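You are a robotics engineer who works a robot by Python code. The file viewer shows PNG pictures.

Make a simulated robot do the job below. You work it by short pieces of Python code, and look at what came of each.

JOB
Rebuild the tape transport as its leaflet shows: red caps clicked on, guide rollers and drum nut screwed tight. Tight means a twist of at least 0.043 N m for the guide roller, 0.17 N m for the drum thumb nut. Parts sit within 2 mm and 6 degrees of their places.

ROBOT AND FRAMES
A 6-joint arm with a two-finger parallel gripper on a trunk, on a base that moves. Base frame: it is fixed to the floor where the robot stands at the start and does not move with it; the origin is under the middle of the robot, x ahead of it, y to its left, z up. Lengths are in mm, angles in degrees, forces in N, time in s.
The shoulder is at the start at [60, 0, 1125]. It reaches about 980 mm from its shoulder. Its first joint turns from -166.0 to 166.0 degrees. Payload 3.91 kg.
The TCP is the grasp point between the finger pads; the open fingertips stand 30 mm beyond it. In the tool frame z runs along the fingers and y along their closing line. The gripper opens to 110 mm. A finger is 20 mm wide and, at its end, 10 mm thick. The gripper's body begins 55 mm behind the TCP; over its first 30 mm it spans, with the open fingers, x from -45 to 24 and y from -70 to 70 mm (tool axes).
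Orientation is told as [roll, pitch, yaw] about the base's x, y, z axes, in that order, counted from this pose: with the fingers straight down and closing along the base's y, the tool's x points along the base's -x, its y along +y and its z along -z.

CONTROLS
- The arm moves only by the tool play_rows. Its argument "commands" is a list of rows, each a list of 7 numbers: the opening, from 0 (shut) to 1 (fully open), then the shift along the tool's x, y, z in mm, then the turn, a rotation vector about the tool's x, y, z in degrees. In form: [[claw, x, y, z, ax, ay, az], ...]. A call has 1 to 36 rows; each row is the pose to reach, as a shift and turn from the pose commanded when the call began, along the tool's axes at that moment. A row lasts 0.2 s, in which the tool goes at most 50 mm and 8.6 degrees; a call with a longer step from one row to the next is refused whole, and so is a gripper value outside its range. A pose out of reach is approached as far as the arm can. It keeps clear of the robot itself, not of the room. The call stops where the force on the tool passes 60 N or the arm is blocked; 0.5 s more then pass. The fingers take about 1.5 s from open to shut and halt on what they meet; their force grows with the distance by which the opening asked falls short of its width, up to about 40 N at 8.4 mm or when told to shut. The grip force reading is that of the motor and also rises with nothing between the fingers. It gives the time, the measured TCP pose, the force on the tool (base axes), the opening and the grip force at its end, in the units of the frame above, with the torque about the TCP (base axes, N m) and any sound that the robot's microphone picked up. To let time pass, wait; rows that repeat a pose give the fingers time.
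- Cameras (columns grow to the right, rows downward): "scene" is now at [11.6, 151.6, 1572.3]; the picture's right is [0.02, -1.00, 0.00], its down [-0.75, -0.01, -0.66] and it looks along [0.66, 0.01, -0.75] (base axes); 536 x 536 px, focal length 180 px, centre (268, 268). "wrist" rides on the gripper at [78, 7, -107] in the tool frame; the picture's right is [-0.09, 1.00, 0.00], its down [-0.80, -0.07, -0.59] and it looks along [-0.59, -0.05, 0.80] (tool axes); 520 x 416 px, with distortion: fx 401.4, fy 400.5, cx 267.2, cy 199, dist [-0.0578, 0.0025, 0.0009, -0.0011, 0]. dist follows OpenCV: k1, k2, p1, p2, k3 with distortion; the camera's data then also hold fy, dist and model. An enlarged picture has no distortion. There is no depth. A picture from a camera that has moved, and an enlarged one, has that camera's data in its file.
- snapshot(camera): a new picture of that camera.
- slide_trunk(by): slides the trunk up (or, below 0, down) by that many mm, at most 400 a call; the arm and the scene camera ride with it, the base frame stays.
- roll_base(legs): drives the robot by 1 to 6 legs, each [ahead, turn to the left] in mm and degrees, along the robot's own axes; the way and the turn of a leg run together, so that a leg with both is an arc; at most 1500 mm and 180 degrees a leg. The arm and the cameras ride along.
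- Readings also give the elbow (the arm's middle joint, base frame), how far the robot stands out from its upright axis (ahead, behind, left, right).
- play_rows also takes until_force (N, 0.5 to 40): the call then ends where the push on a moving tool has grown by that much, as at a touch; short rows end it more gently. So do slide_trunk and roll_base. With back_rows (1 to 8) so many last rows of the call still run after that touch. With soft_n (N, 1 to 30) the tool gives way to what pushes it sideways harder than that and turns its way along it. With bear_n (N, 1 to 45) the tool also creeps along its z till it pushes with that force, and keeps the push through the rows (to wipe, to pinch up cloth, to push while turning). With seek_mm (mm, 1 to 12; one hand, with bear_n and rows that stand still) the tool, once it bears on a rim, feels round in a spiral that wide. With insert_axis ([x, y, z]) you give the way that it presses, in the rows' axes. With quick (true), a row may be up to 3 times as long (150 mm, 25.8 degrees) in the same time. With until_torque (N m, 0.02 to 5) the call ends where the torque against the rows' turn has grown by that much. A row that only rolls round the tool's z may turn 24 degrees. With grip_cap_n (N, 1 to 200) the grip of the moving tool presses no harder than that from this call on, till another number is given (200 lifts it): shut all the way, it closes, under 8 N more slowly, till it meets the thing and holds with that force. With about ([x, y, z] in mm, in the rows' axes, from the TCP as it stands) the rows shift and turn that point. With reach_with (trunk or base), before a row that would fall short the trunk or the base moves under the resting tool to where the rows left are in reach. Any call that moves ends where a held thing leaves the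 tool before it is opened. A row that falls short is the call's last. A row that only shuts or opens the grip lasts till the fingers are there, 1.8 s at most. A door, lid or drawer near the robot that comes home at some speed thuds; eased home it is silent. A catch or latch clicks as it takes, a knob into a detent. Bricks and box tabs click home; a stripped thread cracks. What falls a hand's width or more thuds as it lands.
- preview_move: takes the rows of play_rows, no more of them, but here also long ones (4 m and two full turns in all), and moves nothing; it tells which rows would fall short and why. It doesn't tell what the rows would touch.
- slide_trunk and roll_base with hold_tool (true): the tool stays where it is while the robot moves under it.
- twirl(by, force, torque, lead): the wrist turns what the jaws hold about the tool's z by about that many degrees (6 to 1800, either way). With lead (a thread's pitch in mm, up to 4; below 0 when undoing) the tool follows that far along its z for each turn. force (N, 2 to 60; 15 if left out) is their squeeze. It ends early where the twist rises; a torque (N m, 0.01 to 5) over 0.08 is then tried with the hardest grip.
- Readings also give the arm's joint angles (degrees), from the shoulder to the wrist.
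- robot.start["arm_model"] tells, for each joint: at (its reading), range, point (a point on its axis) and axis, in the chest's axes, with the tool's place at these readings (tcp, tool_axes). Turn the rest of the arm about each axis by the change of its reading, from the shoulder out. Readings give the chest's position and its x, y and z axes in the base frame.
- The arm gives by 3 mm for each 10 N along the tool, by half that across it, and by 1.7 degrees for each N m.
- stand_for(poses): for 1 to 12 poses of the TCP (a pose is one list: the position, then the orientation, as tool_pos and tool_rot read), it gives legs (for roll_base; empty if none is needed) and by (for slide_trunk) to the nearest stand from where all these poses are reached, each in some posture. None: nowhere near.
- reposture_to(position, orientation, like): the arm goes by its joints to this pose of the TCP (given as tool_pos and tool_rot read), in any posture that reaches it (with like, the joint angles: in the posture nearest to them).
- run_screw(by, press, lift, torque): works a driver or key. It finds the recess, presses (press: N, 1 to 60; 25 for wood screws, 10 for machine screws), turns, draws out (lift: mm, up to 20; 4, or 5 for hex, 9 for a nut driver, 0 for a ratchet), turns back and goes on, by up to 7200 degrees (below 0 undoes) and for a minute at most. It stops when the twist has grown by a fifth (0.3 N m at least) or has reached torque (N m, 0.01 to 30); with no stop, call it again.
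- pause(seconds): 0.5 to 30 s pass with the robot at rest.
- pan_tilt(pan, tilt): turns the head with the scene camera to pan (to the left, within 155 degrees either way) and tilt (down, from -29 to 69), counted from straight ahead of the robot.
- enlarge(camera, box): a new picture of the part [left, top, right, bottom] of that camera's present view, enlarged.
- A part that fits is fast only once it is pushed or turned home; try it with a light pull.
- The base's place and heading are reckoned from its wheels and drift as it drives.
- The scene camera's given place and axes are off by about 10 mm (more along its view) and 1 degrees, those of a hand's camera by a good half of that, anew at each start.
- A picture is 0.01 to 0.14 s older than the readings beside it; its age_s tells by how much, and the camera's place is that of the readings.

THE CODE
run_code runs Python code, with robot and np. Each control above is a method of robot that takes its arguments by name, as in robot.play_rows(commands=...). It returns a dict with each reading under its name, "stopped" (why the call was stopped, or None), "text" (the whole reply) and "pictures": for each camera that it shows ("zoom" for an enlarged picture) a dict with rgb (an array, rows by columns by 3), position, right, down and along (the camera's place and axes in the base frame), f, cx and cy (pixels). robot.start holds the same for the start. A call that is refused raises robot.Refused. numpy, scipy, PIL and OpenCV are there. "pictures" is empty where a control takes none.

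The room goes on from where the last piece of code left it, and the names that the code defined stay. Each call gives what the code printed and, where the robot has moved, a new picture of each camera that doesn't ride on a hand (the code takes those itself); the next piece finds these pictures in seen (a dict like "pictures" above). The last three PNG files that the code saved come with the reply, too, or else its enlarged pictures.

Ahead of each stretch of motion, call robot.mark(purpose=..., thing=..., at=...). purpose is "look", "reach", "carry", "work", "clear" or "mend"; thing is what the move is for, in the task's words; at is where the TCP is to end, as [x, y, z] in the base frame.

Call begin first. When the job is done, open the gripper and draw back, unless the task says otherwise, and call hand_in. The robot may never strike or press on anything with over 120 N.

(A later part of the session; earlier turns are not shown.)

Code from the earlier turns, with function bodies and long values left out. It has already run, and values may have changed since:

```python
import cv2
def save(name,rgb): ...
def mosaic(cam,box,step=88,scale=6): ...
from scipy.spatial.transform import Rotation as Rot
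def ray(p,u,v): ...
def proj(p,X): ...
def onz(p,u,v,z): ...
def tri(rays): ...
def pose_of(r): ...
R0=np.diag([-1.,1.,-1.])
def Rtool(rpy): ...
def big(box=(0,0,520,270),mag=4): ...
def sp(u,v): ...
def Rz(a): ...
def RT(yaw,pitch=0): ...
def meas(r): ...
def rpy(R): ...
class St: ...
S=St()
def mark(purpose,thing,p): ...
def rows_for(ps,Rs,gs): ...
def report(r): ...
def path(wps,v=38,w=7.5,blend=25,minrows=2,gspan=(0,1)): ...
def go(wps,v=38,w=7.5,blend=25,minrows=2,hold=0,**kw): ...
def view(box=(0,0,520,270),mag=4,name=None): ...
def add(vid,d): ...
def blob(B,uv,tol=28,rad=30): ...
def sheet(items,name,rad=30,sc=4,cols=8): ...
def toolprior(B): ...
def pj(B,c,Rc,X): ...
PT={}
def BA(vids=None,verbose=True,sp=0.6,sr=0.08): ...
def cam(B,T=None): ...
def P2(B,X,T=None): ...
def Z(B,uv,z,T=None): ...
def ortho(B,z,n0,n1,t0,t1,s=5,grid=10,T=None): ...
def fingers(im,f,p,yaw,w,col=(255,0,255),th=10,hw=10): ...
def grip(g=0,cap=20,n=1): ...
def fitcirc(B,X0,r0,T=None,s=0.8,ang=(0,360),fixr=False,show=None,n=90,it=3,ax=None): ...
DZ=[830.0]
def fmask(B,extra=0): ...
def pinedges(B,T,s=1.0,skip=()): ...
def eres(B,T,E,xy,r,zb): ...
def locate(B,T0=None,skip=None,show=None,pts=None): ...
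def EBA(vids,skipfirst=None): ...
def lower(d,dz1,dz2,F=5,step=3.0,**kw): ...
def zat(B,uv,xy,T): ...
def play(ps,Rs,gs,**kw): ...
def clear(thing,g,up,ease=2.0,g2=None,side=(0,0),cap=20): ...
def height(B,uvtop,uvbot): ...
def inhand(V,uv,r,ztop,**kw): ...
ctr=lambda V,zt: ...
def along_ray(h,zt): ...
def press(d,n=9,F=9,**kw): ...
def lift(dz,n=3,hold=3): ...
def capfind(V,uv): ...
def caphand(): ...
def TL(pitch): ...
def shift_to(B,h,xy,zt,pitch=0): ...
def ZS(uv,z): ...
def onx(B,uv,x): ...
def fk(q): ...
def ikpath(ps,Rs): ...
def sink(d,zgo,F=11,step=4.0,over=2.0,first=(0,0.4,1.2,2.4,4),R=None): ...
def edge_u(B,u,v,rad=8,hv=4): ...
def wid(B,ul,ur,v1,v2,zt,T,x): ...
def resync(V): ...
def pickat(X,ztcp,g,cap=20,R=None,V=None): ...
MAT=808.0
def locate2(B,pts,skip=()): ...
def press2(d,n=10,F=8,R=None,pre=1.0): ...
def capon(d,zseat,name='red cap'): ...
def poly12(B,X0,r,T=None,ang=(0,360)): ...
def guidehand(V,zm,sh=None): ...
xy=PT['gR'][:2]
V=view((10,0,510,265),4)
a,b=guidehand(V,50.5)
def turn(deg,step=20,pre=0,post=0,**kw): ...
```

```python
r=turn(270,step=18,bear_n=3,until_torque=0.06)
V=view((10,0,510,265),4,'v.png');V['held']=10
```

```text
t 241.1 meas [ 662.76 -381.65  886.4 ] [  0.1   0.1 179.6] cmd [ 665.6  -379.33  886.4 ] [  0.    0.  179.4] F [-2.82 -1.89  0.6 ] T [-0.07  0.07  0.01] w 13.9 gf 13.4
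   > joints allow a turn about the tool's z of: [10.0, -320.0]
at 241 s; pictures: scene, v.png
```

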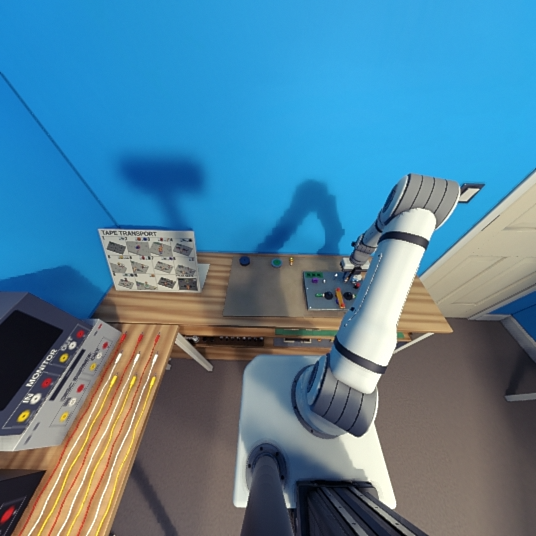

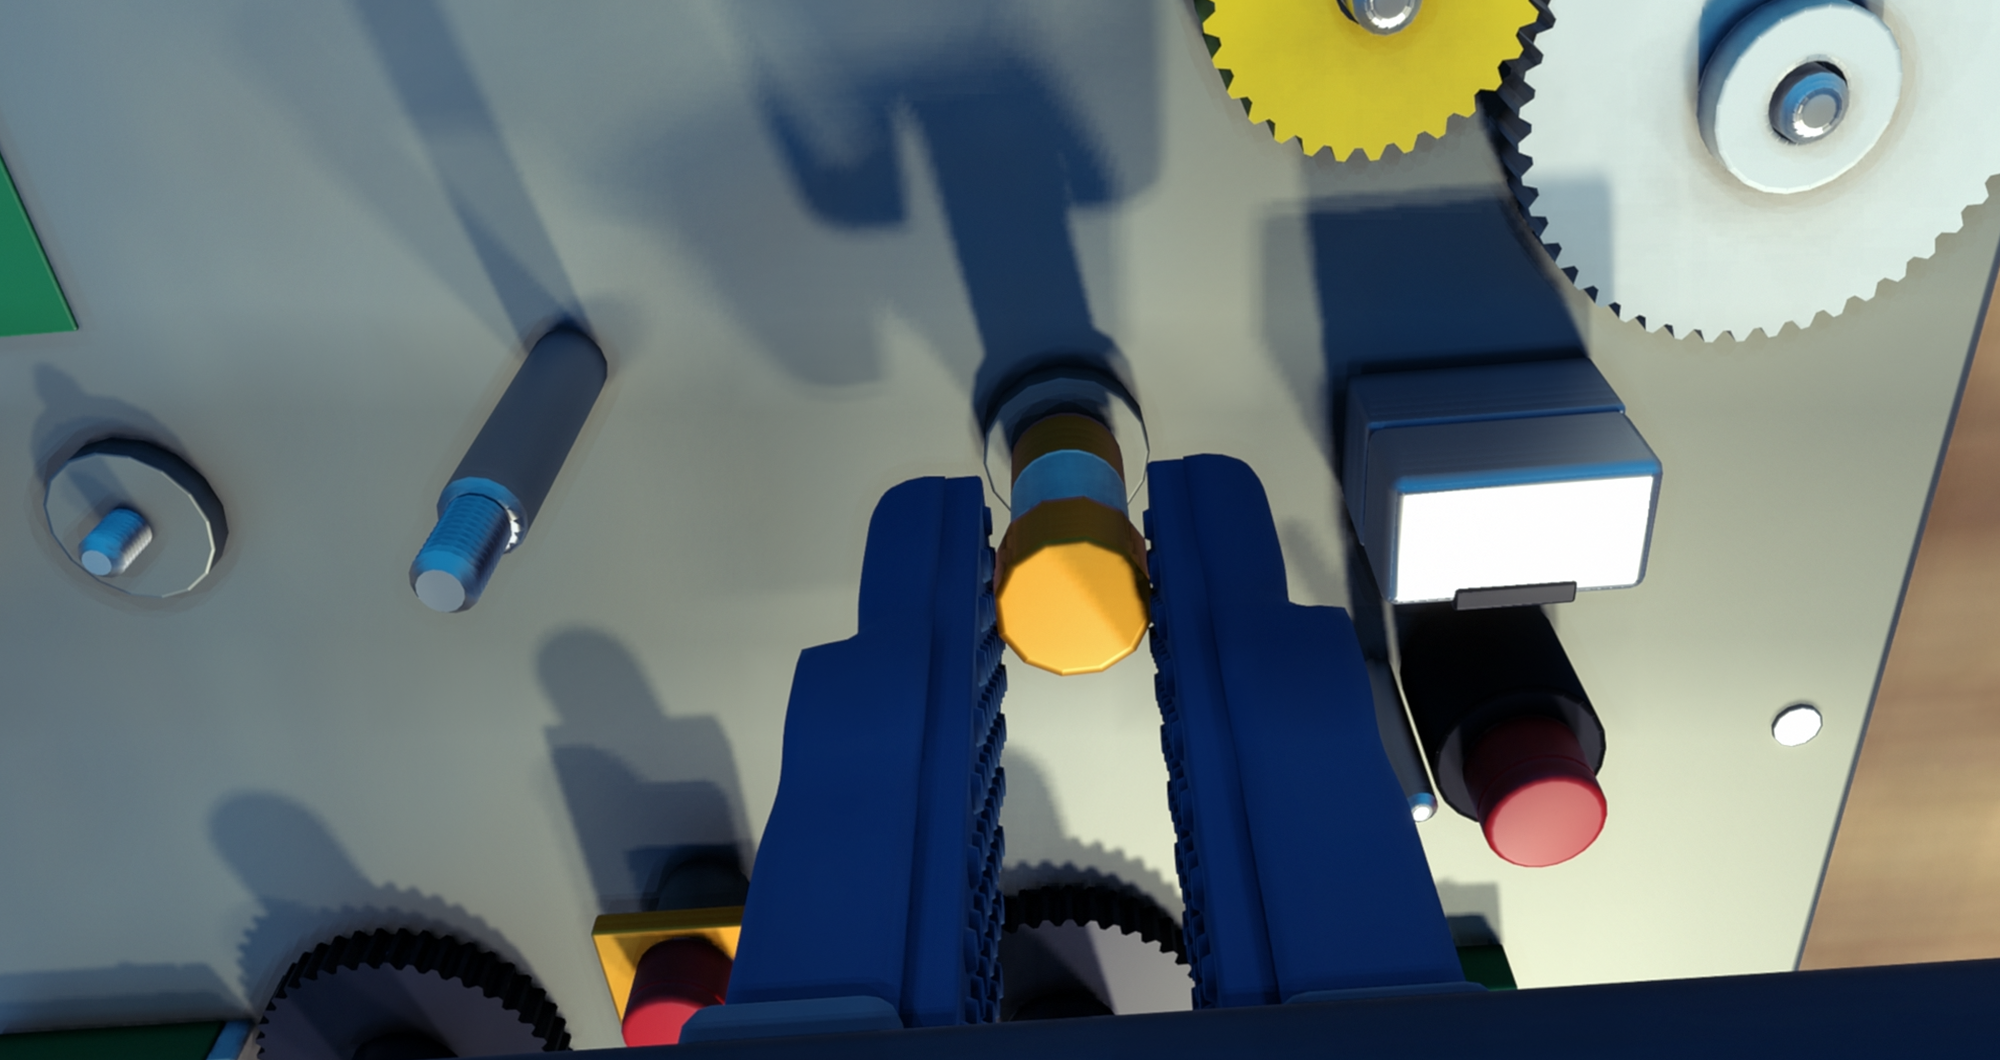

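```python
locate2(V,dict(gL=(96,562),drum=(440,590),pcb1=(77,329),white=(1819,109),scrR=(1797,725),capstan=(1422,812)))
a,b=guidehand(V,50.5);print('bottom',V['T'][0][2]-50.5-DZ[0],'top centre',V['T'][0]+V['T'][1]@[a[0],a[1],20.8],xy)
```

```text
locate 75 n 27 pins 1 med 0.021 inl 0.89 T-prior [ 0.76  0.15 -0.21  0.01  0.03  0.21] sd [0.06 0.06 0.09] T [ 664.21 -380.77  886.14] [  0.     0.12 179.88] T-cmd [-1.39 -1.44 -0.26]
[[0.0, 0.6], [-0.3, -0.8], [0.5, 1.2], [-1.2, -0.3], [3.2, -1.2], [-0.7, -0.7]]
50.5 (array([ 0.13, -0.09,  7.22, 27.9 ]), np.float64(0.006719726814537363)) (array([ 0.47, -0.06, 50.3 ]), 5.92, 0.018103947140509113, 0.9222222222222223)
bottom 5.832427302094857 top centre [ 664.39 -380.67  865.34] [ 664.66 -380.74]
at 241 s; pictures: none, as the robot has not moved
```

```python
def twirl(**kw):
    r=robot.twirl(**kw);S.r=r;mp,mR=meas(r);print(r['text']);S.R=S.R@Rz(Rot.from_matrix(S.R.T@mR).as_rotvec(degrees=True)[2]);S.p[2]=mp[2];S.g=r['gripper_width'];print(mp,rpy(mR));return r
r=twirl(by=1440,force=11,torque=0.07,lead=0.8)
V=view((10,0,510,265),4,'v.png')
```

```text
clock: 306.0
tool_pos: [766.8, -23.2, 885.5]
tool_rot: [-0.3, -0.3, -31.7]
wrist_force: [-0.8, -0.9, 1.1]
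mean force: [-0.27, -0.06, 0.25]
wrist_torque: [0.0, 0.01, 0.0]
gripper_width: 23.9
gripper_force: 0.1
joint angles: [25.9, 45.2, 0.0, 102.2, -0.7, 32.5, 34.6]
elbow: [533.4, -31.2, 1379.7]
trunk travel left (down, up): [-550.0, 60.0]
robot x, y, heading: [170.5, -71.3, 28.0]
stands out: [608.0, 260.0, 263.0, 291.0]
chest position: [171.8, -71.3, 1124.9]
chest axes: [[0.8817, 0.4717, -0.0002], [-0.4717, 0.8817, 0.0], [0.0002, 0.0001, 1.0]]
head pan, tilt: [1.0, 48.8]
stops so far: 1
fingers rolled: 814.0
strokes: 8
stopped: the twist at the wrist rose to the torque asked for
[ 665.49 -381.64  885.5 ] [ -0.3  -0.3 -59.8]
at 306 s; pictures: scene, v.png
```

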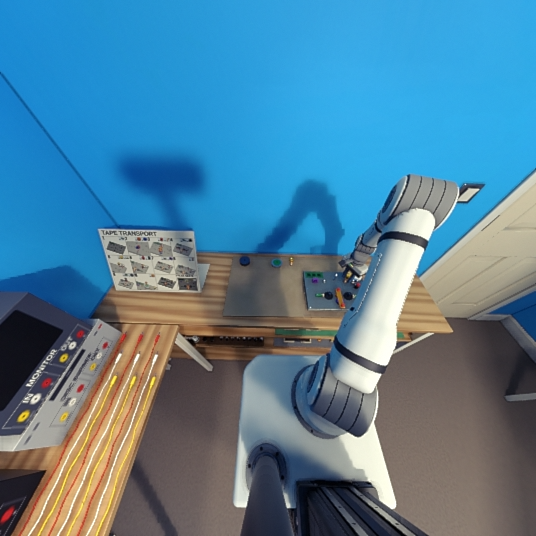

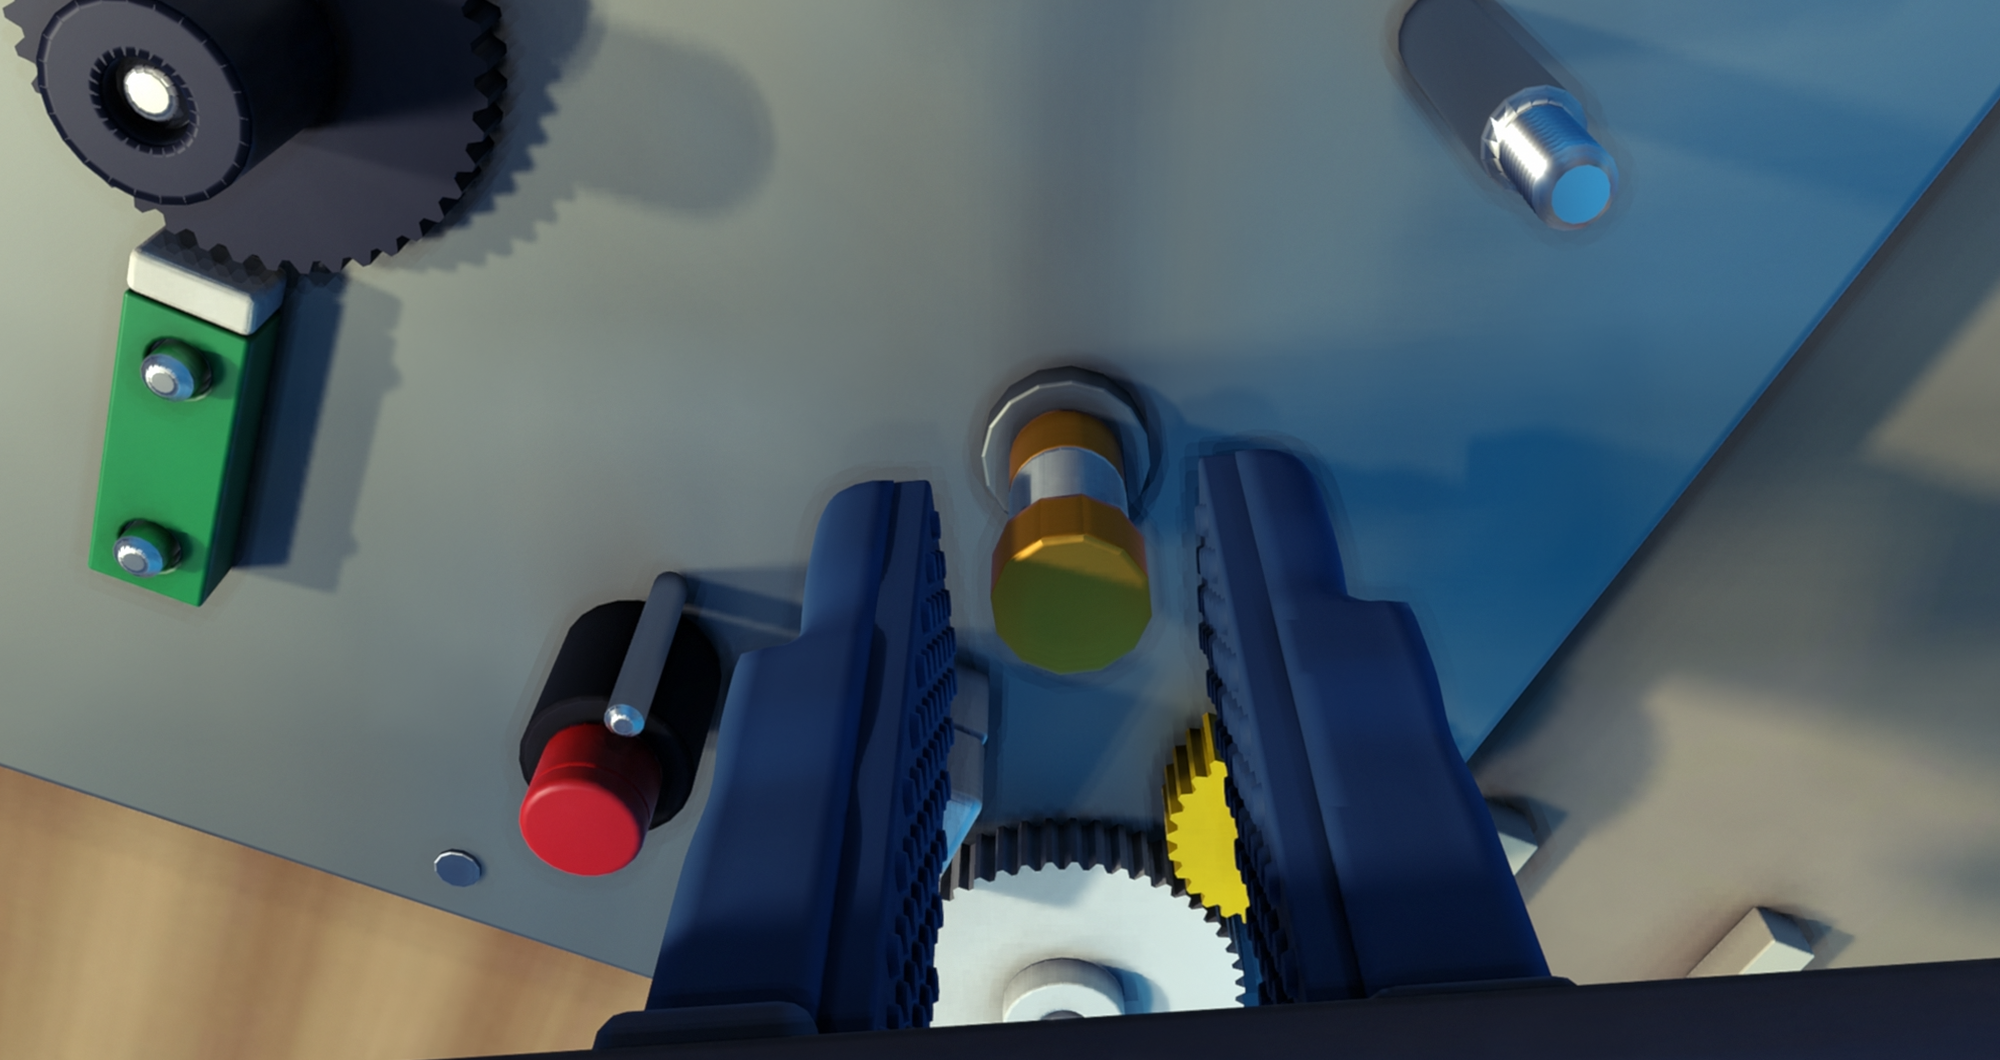

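```python
locate2(V,dict(reelR=(147,93),bR1=(163,383),bR2=(133,560),scrR=(457.5,868),capstan=(622,724),drum=(1581,195)))
def heights(V,xy):
    yaw=rpy(V['T'][1])[2]
    for nm,z,r,ang in[('foot',4.2,5.92,(yaw+125,yaw+235)),('top',33.7,7.4,(yaw-110,yaw+110)),('boss foot',0,9.85,(yaw+130,yaw+230))]:
        if nm=='top': o=poly12(V,[*xy,DZ[0]+z],r,ang=ang)[0];X=np.array([o[0],o[1],DZ[0]+z])
        else: X=fitcirc(V,[*xy,DZ[0]+z],r,ang=ang,s=.6,fixr=True)[0]
        print(nm,X,zat(V,P2(V,X)[0],xy,V['T'])-[0,0,DZ[0]])
heights(V,xy)
B=S.views[42];c,_=cam(B);dn=(c[:2]-xy)/np.linalg.norm(c[:2]-xy);print('boss h',zat(B,(300+425/5,560+203/5),xy+dn*9.9,B['T'])[2]-zat(B,(300+435/5,560+66/5),xy+dn*9.9,B['T'])[2])
Vz=view((235,75,320,175),6);save('v.png',cv2.resize(Vz['rgb'],None,fx=1.5,fy=1.5,interpolation=cv2.INTER_CUBIC))
```

```text
locate 76 n 17 pins 1 med 0.04 inl 0.71 T-prior [-0.01  0.49 -0.71 -0.04 -0.01  0.02] sd [0.06 0.05 0.1 ] T [ 665.31 -381.03  883.83] [ -0.31  -0.36 -59.77] T-cmd [-0.3  -1.7  -1.67]
[[1.7, 0.7], [-1.4, -1.8], [0.2, 0.4], [0.3, 1.4], [-0.5, 0.5], [-0.9, -0.2]]
foot [ 664.56 -380.56  834.01] [ 664.66 -380.74    3.77]
top [ 664.66 -380.71  863.51] [ 664.68 -380.73   33.66]
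boss foot [ 665.19 -381.51  829.81] [ 664.76 -380.69    1.94]
boss h 3.8175476611634167
at 306 s; pictures: v.png
```

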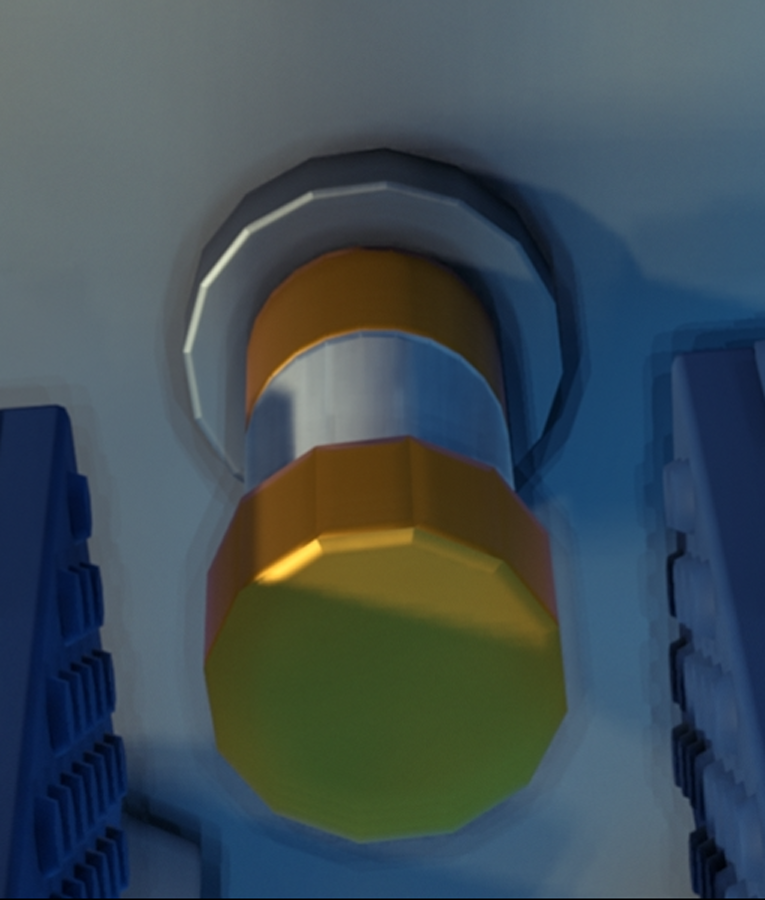

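```python
S.p[2]=885.0
grip(0,11)
r=turn(6,step=0.6,until_torque=0.06)
print(rpy(S.R))
```

```text
t 307.2 meas [ 665.35 -381.68  885.9 ] [ -0.3  -0.3 -59.9] cmd [ 665.6  -379.33  885.  ] [  0.    0.  -59.8] F [0.33 0.62 0.2 ] T [ 0.01 -0.03 -0.02] w 14.3 gf 9.2
   > mean force: [0.12, 0.03, 0.3]
   > joints allow a turn about the tool's z of: [130.0, -200.0]
t 308.2 meas [ 665.44 -381.73  885.9 ] [ -0.3  -0.3 -61.1] cmd [ 665.6  -379.33  885.  ] [  0.    0.  -61.1] F [ 0.54 -0.06  1.  ] T [-0.04  0.01 -0.01] w 14.3 gf 9.4
   > joints allow a turn about the tool's z of: [130.0, -200.0]
   > stopped in row 3: the torque grew by the amount asked; the commanded pose is now the measured one
[  0.    0.  -61.1]
at 308 s; pictures: scene
```

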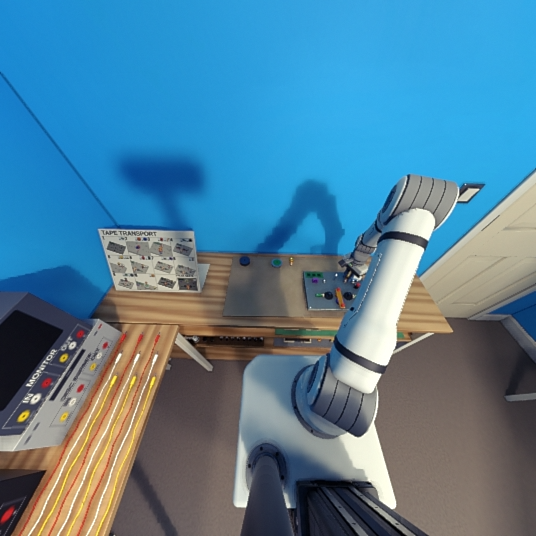

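```python
S.p=np.array([665.2,-381.0,884.5]);S.R=Rot.from_euler('xyz',[-0.25,-0.3,-61.1],degrees=True).as_matrix()@R0
clear('guide roller',24,42,ease=0)
X=np.array([788.8,-120.6]);mark('reach','guide roller',[*X,859])
go([([700,-320,936],RT(-42),24),([780,-140,930],RT(16),24),([*X,908],RT(20),24)],v=42,hold=1)
V=view((110,0,430,265),4,'v.png');Vh=V
```

```text
t 310.1 meas [ 664.35 -380.8   926.5 ] [ -0.3  -0.3 -61.1] cmd [ 665.2 -381.   926.5] [ -0.25  -0.3  -61.1 ] F [ 0.24  0.66 -0.1 ] T [-0.    0.01  0.03] w 24.6 gf 0.1
   > joints allow a turn about the tool's z of: [130.0, -200.0]
t 313.6 meas [ 788.95 -119.83  907.7 ] [-0.1  0.2 20.2] cmd [ 788.8 -120.6  908. ] [ 0.  0. 20.] F [-0.08  0.27  0.2 ] T [-0.02  0.01 -0.04] w 24.6 gf 0.0
   > joints allow a turn about the tool's z of: [190.0, -150.0]
at 314 s; pictures: scene, v.png
```

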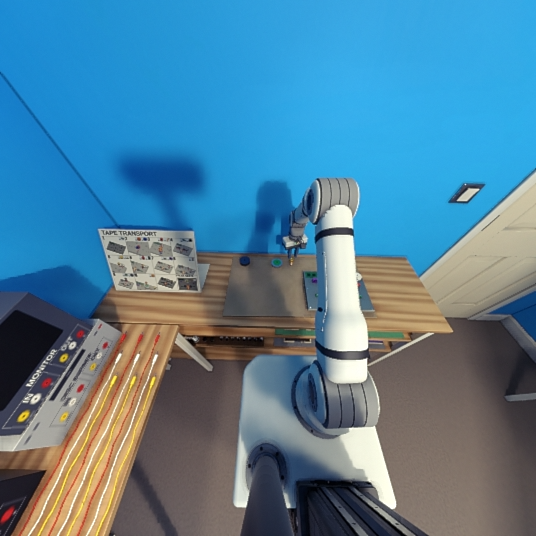

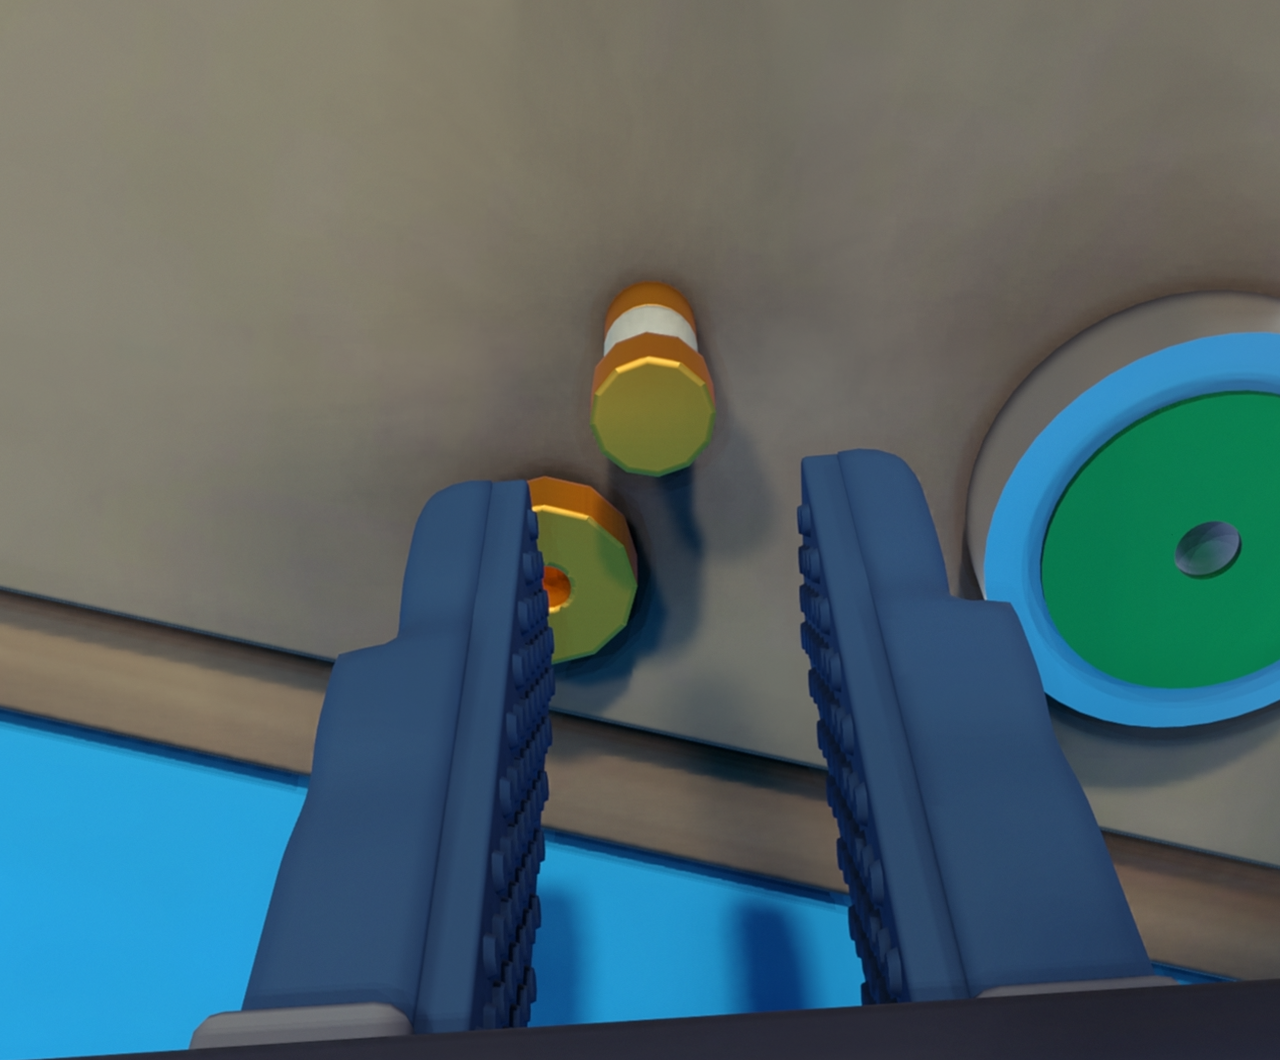

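```python
o=poly12(V,Z(V,(652.5,416),MAT+29.7),7.4,ang=(-90,130));bs=fitcirc(V,[*o[0][:2],MAT+.2],5.92,ang=(150,250),s=1.2,fixr=True);print(o,bs,toolprior(V)[0]-S.p)
yg=(o[0][3]-3)%30+3;X=(o[0][:2]+bs[0][:2])/2;print(yg)
pickat(X,858.8,23,cap=16,R=RT(yg-.2))
V=view((210,70,330,210),6);Vg=V
zm=(toolprior(V)[0][2]+S.p[2])/2-MAT;sh=V['rgb'].copy();a,b=guidehand(V,zm,sh);print(S.p[2]-MAT);save('g.png',sh)
h=np.array([b[0],b[1],zm]);xy=PT['gL'][:2];Rp=RT(120);e=xy-(Rp@[h[0],h[1],0])[:2]+[0.4,0.3]
mark('carry','guide roller',[*e,887])
go([([786,-123,905],None,0),([750,-175,935],RT(55),0),([*e,930],Rp,0),([*e,897],None,0)],hold=1)
V=view((10,0,510,265),4,'v.png');V['held']=10
```

```text
(array([ 791.49, -120.86,    7.25,    6.05]), np.float64(0.021266950489827963)) (array([ 791.35, -120.9 ,  808.2 ]), 5.92, 0.020002467114450084, 1.0) [-0.5   0.36 -0.01]
6.053231418716498
t 315.0 meas [ 791.47 -121.29  857.8 ] [-0.1  0.2  6.1] cmd [ 791.92 -121.24  858.81] [0.   0.   5.85] F [-0.22  0.01  0.1 ] T [-0.01  0.    0.02] w 24.6 gf 0.1
   > joints allow a turn about the tool's z of: [170.0, -160.0]
t 315.9 meas [ 791.27 -121.86  856.7 ] [-0.1  0.2  6.1] cmd [ 791.92 -121.24  858.81] [0.   0.   5.85] F [-0.21  0.45  0.1 ] T [ 0.    0.01 -0.01] w 14.1 gf 14.6
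   > mean force: [-0.15, 0.13, 0.14]
   > joints allow a turn about the tool's z of: [170.0, -160.0]
50.09300695727961 (array([ 0.2 , -0.15,  7.26,  0.92]), np.float64(0.00649770380526693)) (array([ 0.49,  0.6 , 49.89]), 5.92, 0.018589770932374794, 1.0)
50.81363645428439
t 320.5 meas [ 665.34 -276.81  895.8 ] [  0.1   0.1 120.3] cmd [ 666.44 -275.48  897.  ] [  0.   0. 120.] F [-0.17  0.32 -0.1 ] T [0.   0.01 0.01] w 14.1 gf 14.4
   > joints allow a turn about the tool's z of: [300.0, -30.0]
at 321 s; pictures: scene, g.png, v.png
```

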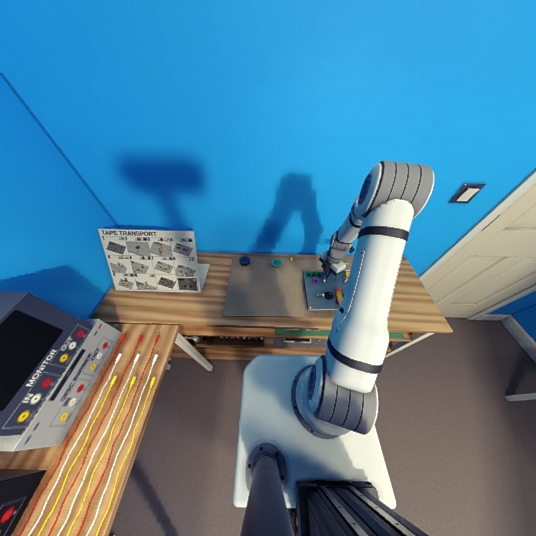

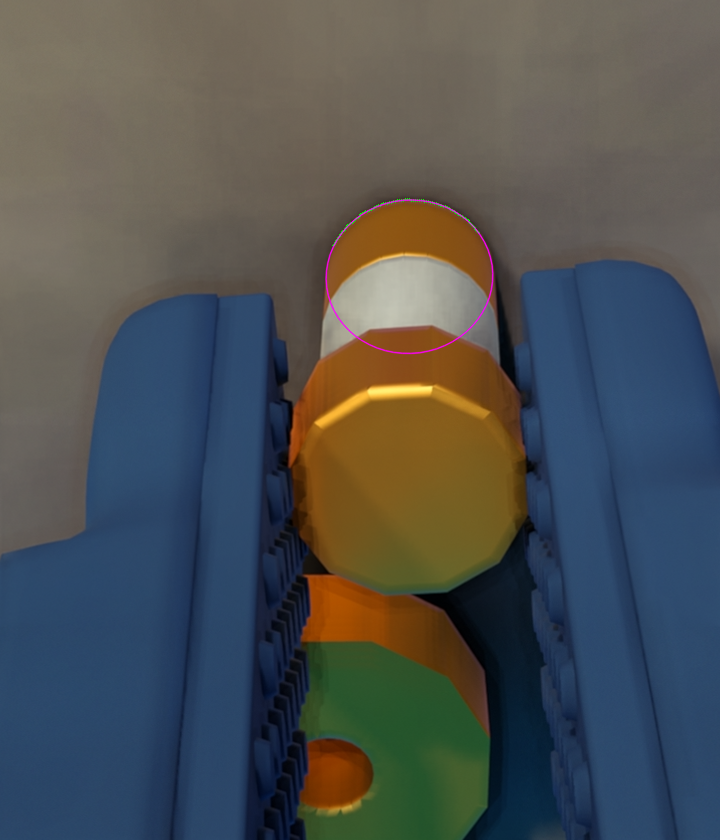

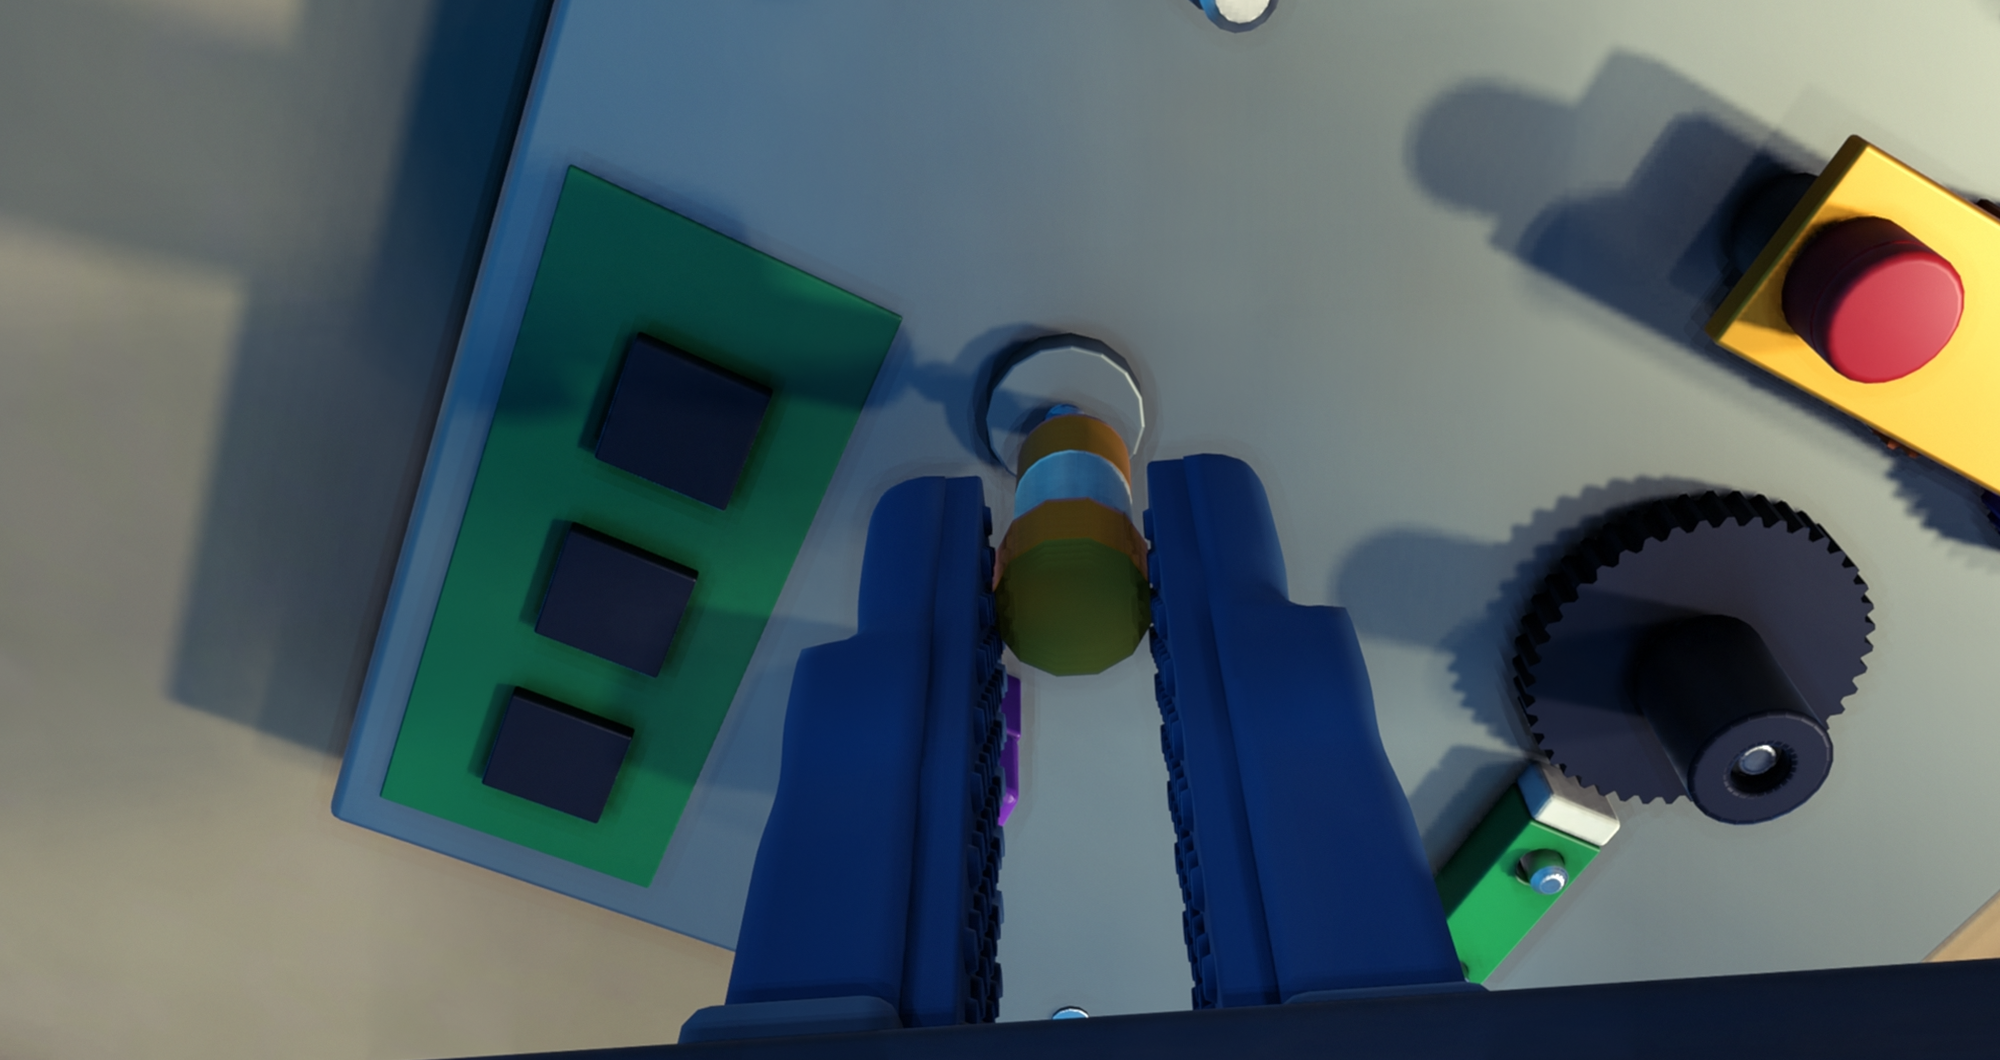

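```python
import inspect
print(S.p,S.g,rpy(S.R))
```

```text
[ 666.44 -275.48  897.  ] 0.0 [  0.   0. 120.]
at 321 s; pictures: none, as the robot has not moved
```

```python
locate2(V,{'pcb2':(569,165),'pcb1':(901,317),'pcb3':(649,886),'pcb4':(380,796),'reelL':(1758,759),'bL1':(1551,882)})
print(V['T'][0],rpy(V['T'][1]),V['mp'])
a,b=guidehand(V,zm)
d=shift_to(V,b,xy,zm);print(d, shift_to(V,a,xy,zm-29.7))
save('v.png',V['rgb'])
```

```text
locate 80 n 0 pins 0 med nan inl nan T-prior [ 0.38  0.56  0.18  0.01  0.   -0.06] sd [0.1  0.1  0.15] T [ 665.95 -276.59  896.29] [  0.09   0.04 120.26] T-cmd [-0.49 -1.1  -0.71]
[[0.7, 1.0], [0.8, -0.4], [-1.3, -0.3], [-0.9, -0.7], [-0.1, -0.7], [0.1, 1.1]]
[ 665.95 -276.59  896.29] [  0.09   0.04 120.26] [ 665.34 -276.81  895.8 ]
50.09300695727961 (array([ 0.28, -0.14,  7.21,  1.4 ]), np.float64(0.008123942868780265)) (array([ 0.49,  0.46, 49.89]), 5.92, 0.06609903550112017, 0.7777777777777778)
[0.02 0.8 ] [-0.43  0.28]
at 321 s; pictures: v.png
```

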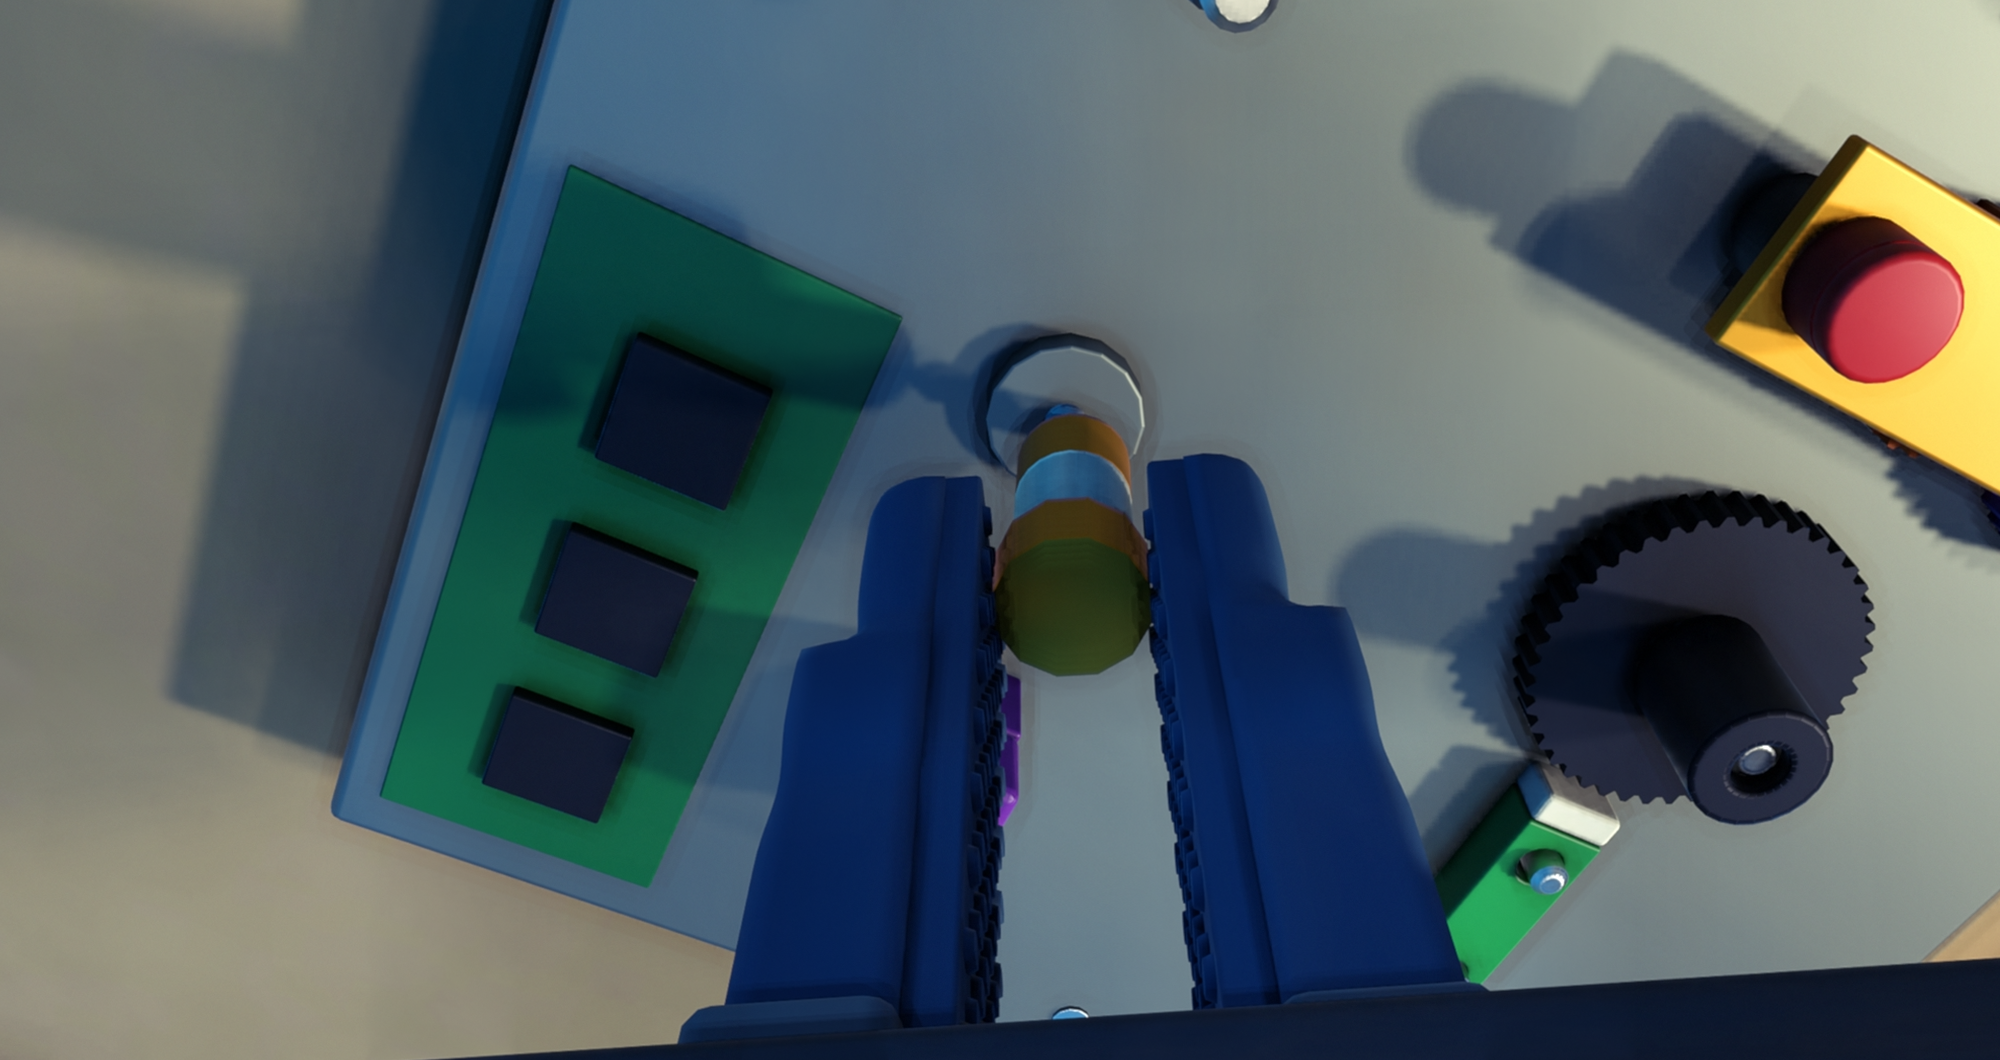

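```python
mark('carry','left guide roller',[xy[0],xy[1],887])
r=press2((-0.08,0.68),8,F=4,pre=2.0)
V=view((10,0,510,265),4,'v.png');print(V['mp'],V['mp'][2]+.4-zm-DZ[0])
```

```text
t 321.3 meas [ 665.41 -275.83  894.5 ] [  0.1   0.1 120.3] cmd [ 666.36 -274.8   895.  ] [  0.   0. 120.] F [-0.63 -0.12 -0.2 ] T [-0.02  0.   -0.02] w 14.1 gf 14.7
   > joints allow a turn about the tool's z of: [300.0, -30.0]
t 323.1 meas [ 665.1  -275.78  887.5 ] [  0.1   0.1 120.3] cmd [ 666.36 -274.8   887.5 ] [  0.   0. 120.] F [-1.31 -0.32  6.1 ] T [ 0.04  0.03 -0.01] w 14.0 gf 14.6
   > mean force: [-0.2, -0.37, 0.51]
   > joints allow a turn about the tool's z of: [300.0, -30.0]
[ 665.1  -275.78  887.5 ] 8.000661063945472
at 323 s; pictures: scene, v.png
```

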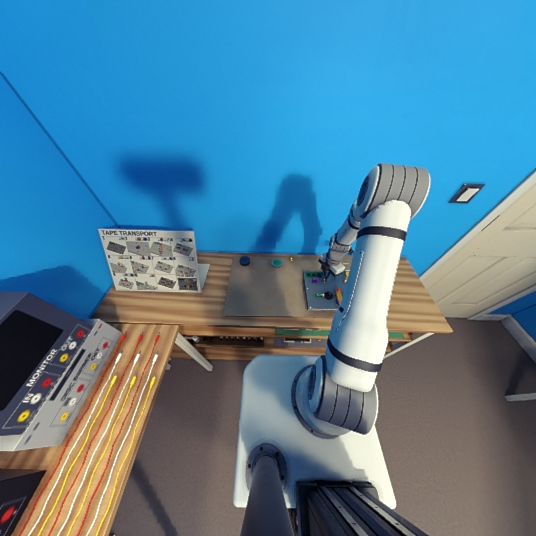

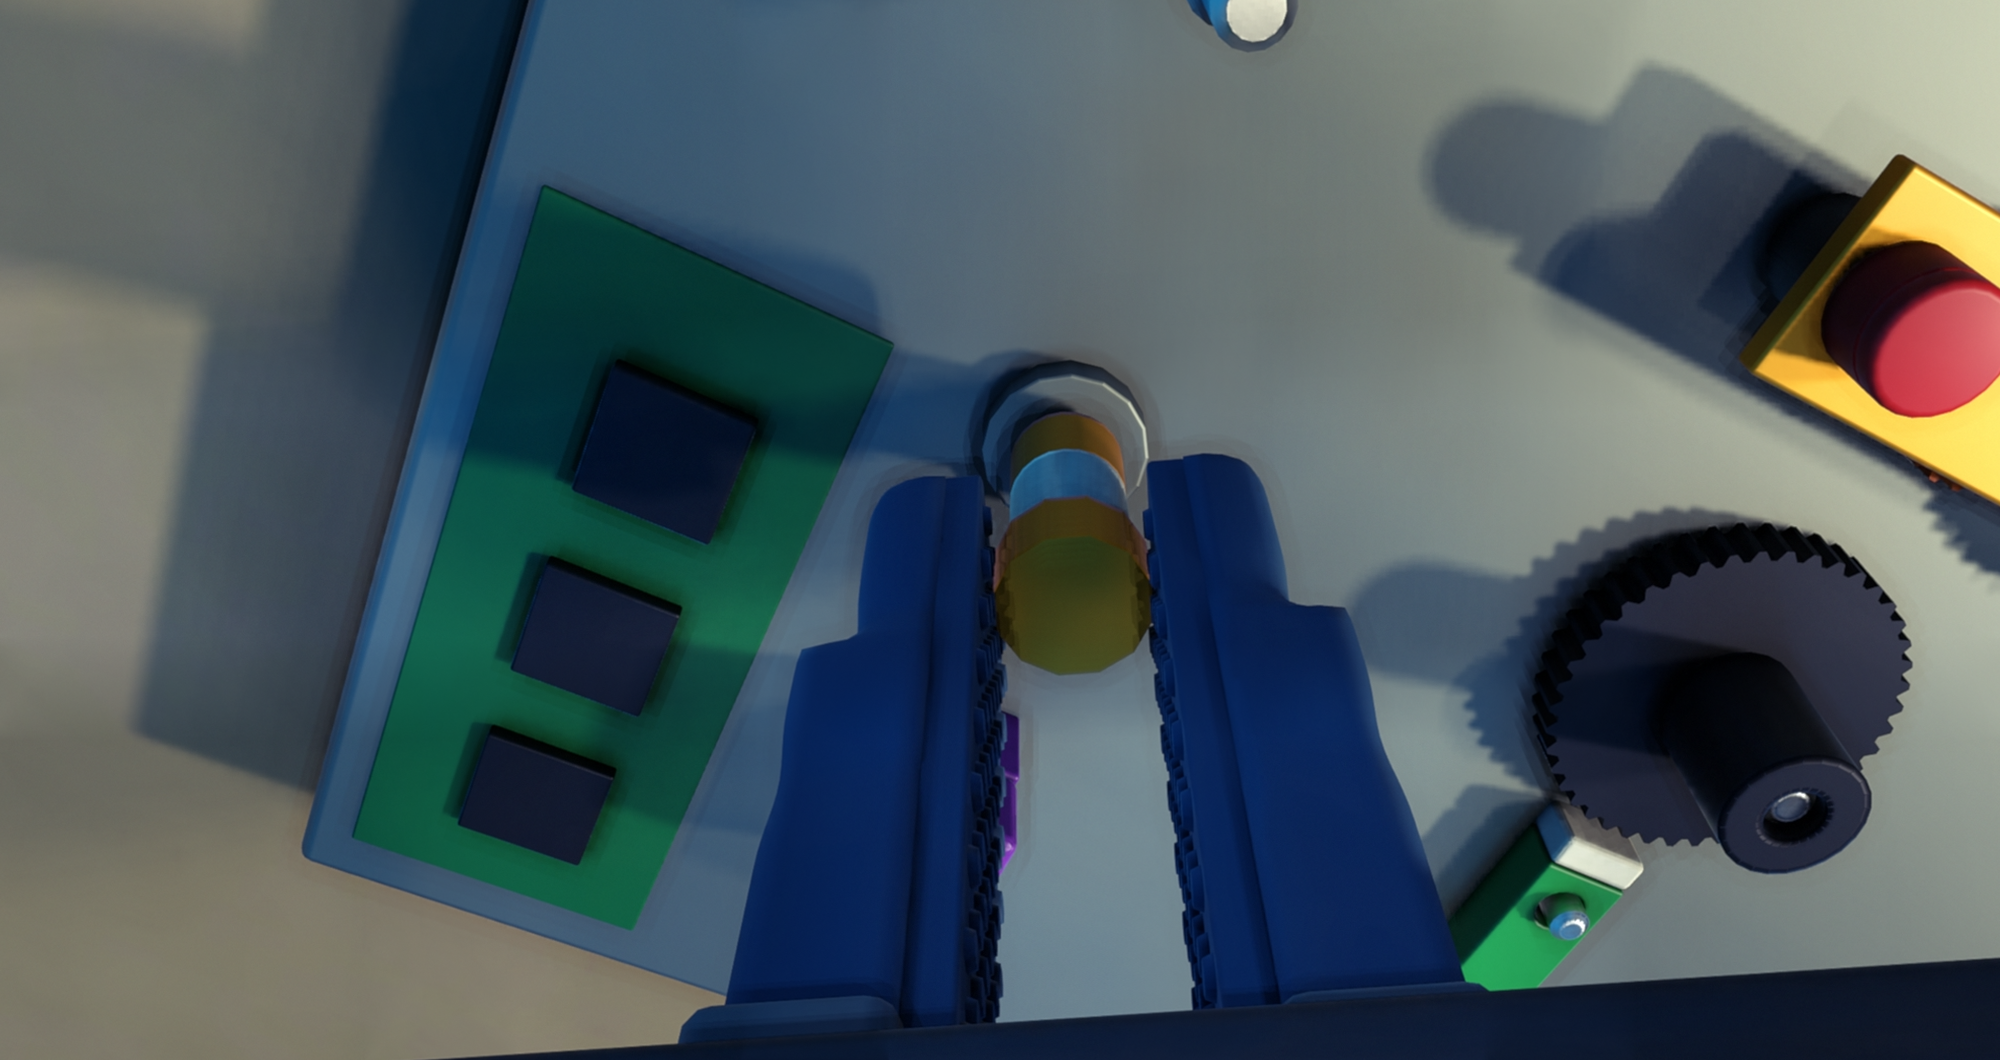

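```python
locate2(V,{'pcb2':(543,185),'pcb1':(892,343),'pcb3':(633,929),'pcb4':(353,836),'reelL':(1790,806),'bL1':(1571,927)})
a,b=guidehand(V,zm);print(shift_to(V,b,xy,zm),shift_to(V,a,xy,zm-29.7),V['T'][0][2]-zm-DZ[0])
heights(V,xy);print(PT['gL'],PT['gR'])
```

```text
locate 81 n 0 pins 0 med nan inl nan T-prior [ 0.08 -0.12 -0.24  0.01 -0.01 -0.06] sd [0.09 0.09 0.14] T [ 665.3  -275.94  886.54] [  0.07   0.1  120.24] T-cmd [-1.07 -1.13 -0.96]
[[0.6, 1.3], [1.3, -0.1], [-1.3, -1.1], [-1.3, -0.2], [0.3, -1.4], [-0.3, 1.3]]
50.09300695727961 (array([ 0.46, -0.11,  7.24, 30.13]), np.float64(0.006072569108924508)) (array([ 0.75, -0.18, 49.89]), 5.92, 0.021079141947200508, 0.8222222222222222)
[-0.05  0.09] [ 0.15 -0.18] 6.639793283805602
foot [ 666.23 -275.66  834.01] [ 666.48 -276.12    5.32]
top [ 665.52 -275.7   863.51] [ 665.92 -276.43   35.13]
boss foot [ 665.66 -276.98  829.81] [ 665.48 -276.66   -0.8 ]
[ 665.77 -276.51  841.58] [ 664.66 -380.74  841.59]
at 323 s; pictures: none, as the robot has not moved
```

```python
mark('work','left guide roller',[xy[0],xy[1],884])
p_gl=S.p.copy()
r=turn(270,step=18,bear_n=3,until_torque=0.06)
V=view((10,0,510,265),4,'v.png');print(V['mp'])
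```

```text
t 326.6 meas [ 664.9 -276.8  885.3] [   0.     0.  -149.8] cmd [ 666.36 -274.8   885.3 ] [   0.    0. -150.] F [-3.02 -2.69  2.9 ] T [-0.09  0.06  0.  ] w 14.0 gf 14.5
   > joints allow a turn about the tool's z of: [30.0, -300.0]
[ 664.9 -276.8  885.3]
at 327 s; pictures: scene, v.png
```

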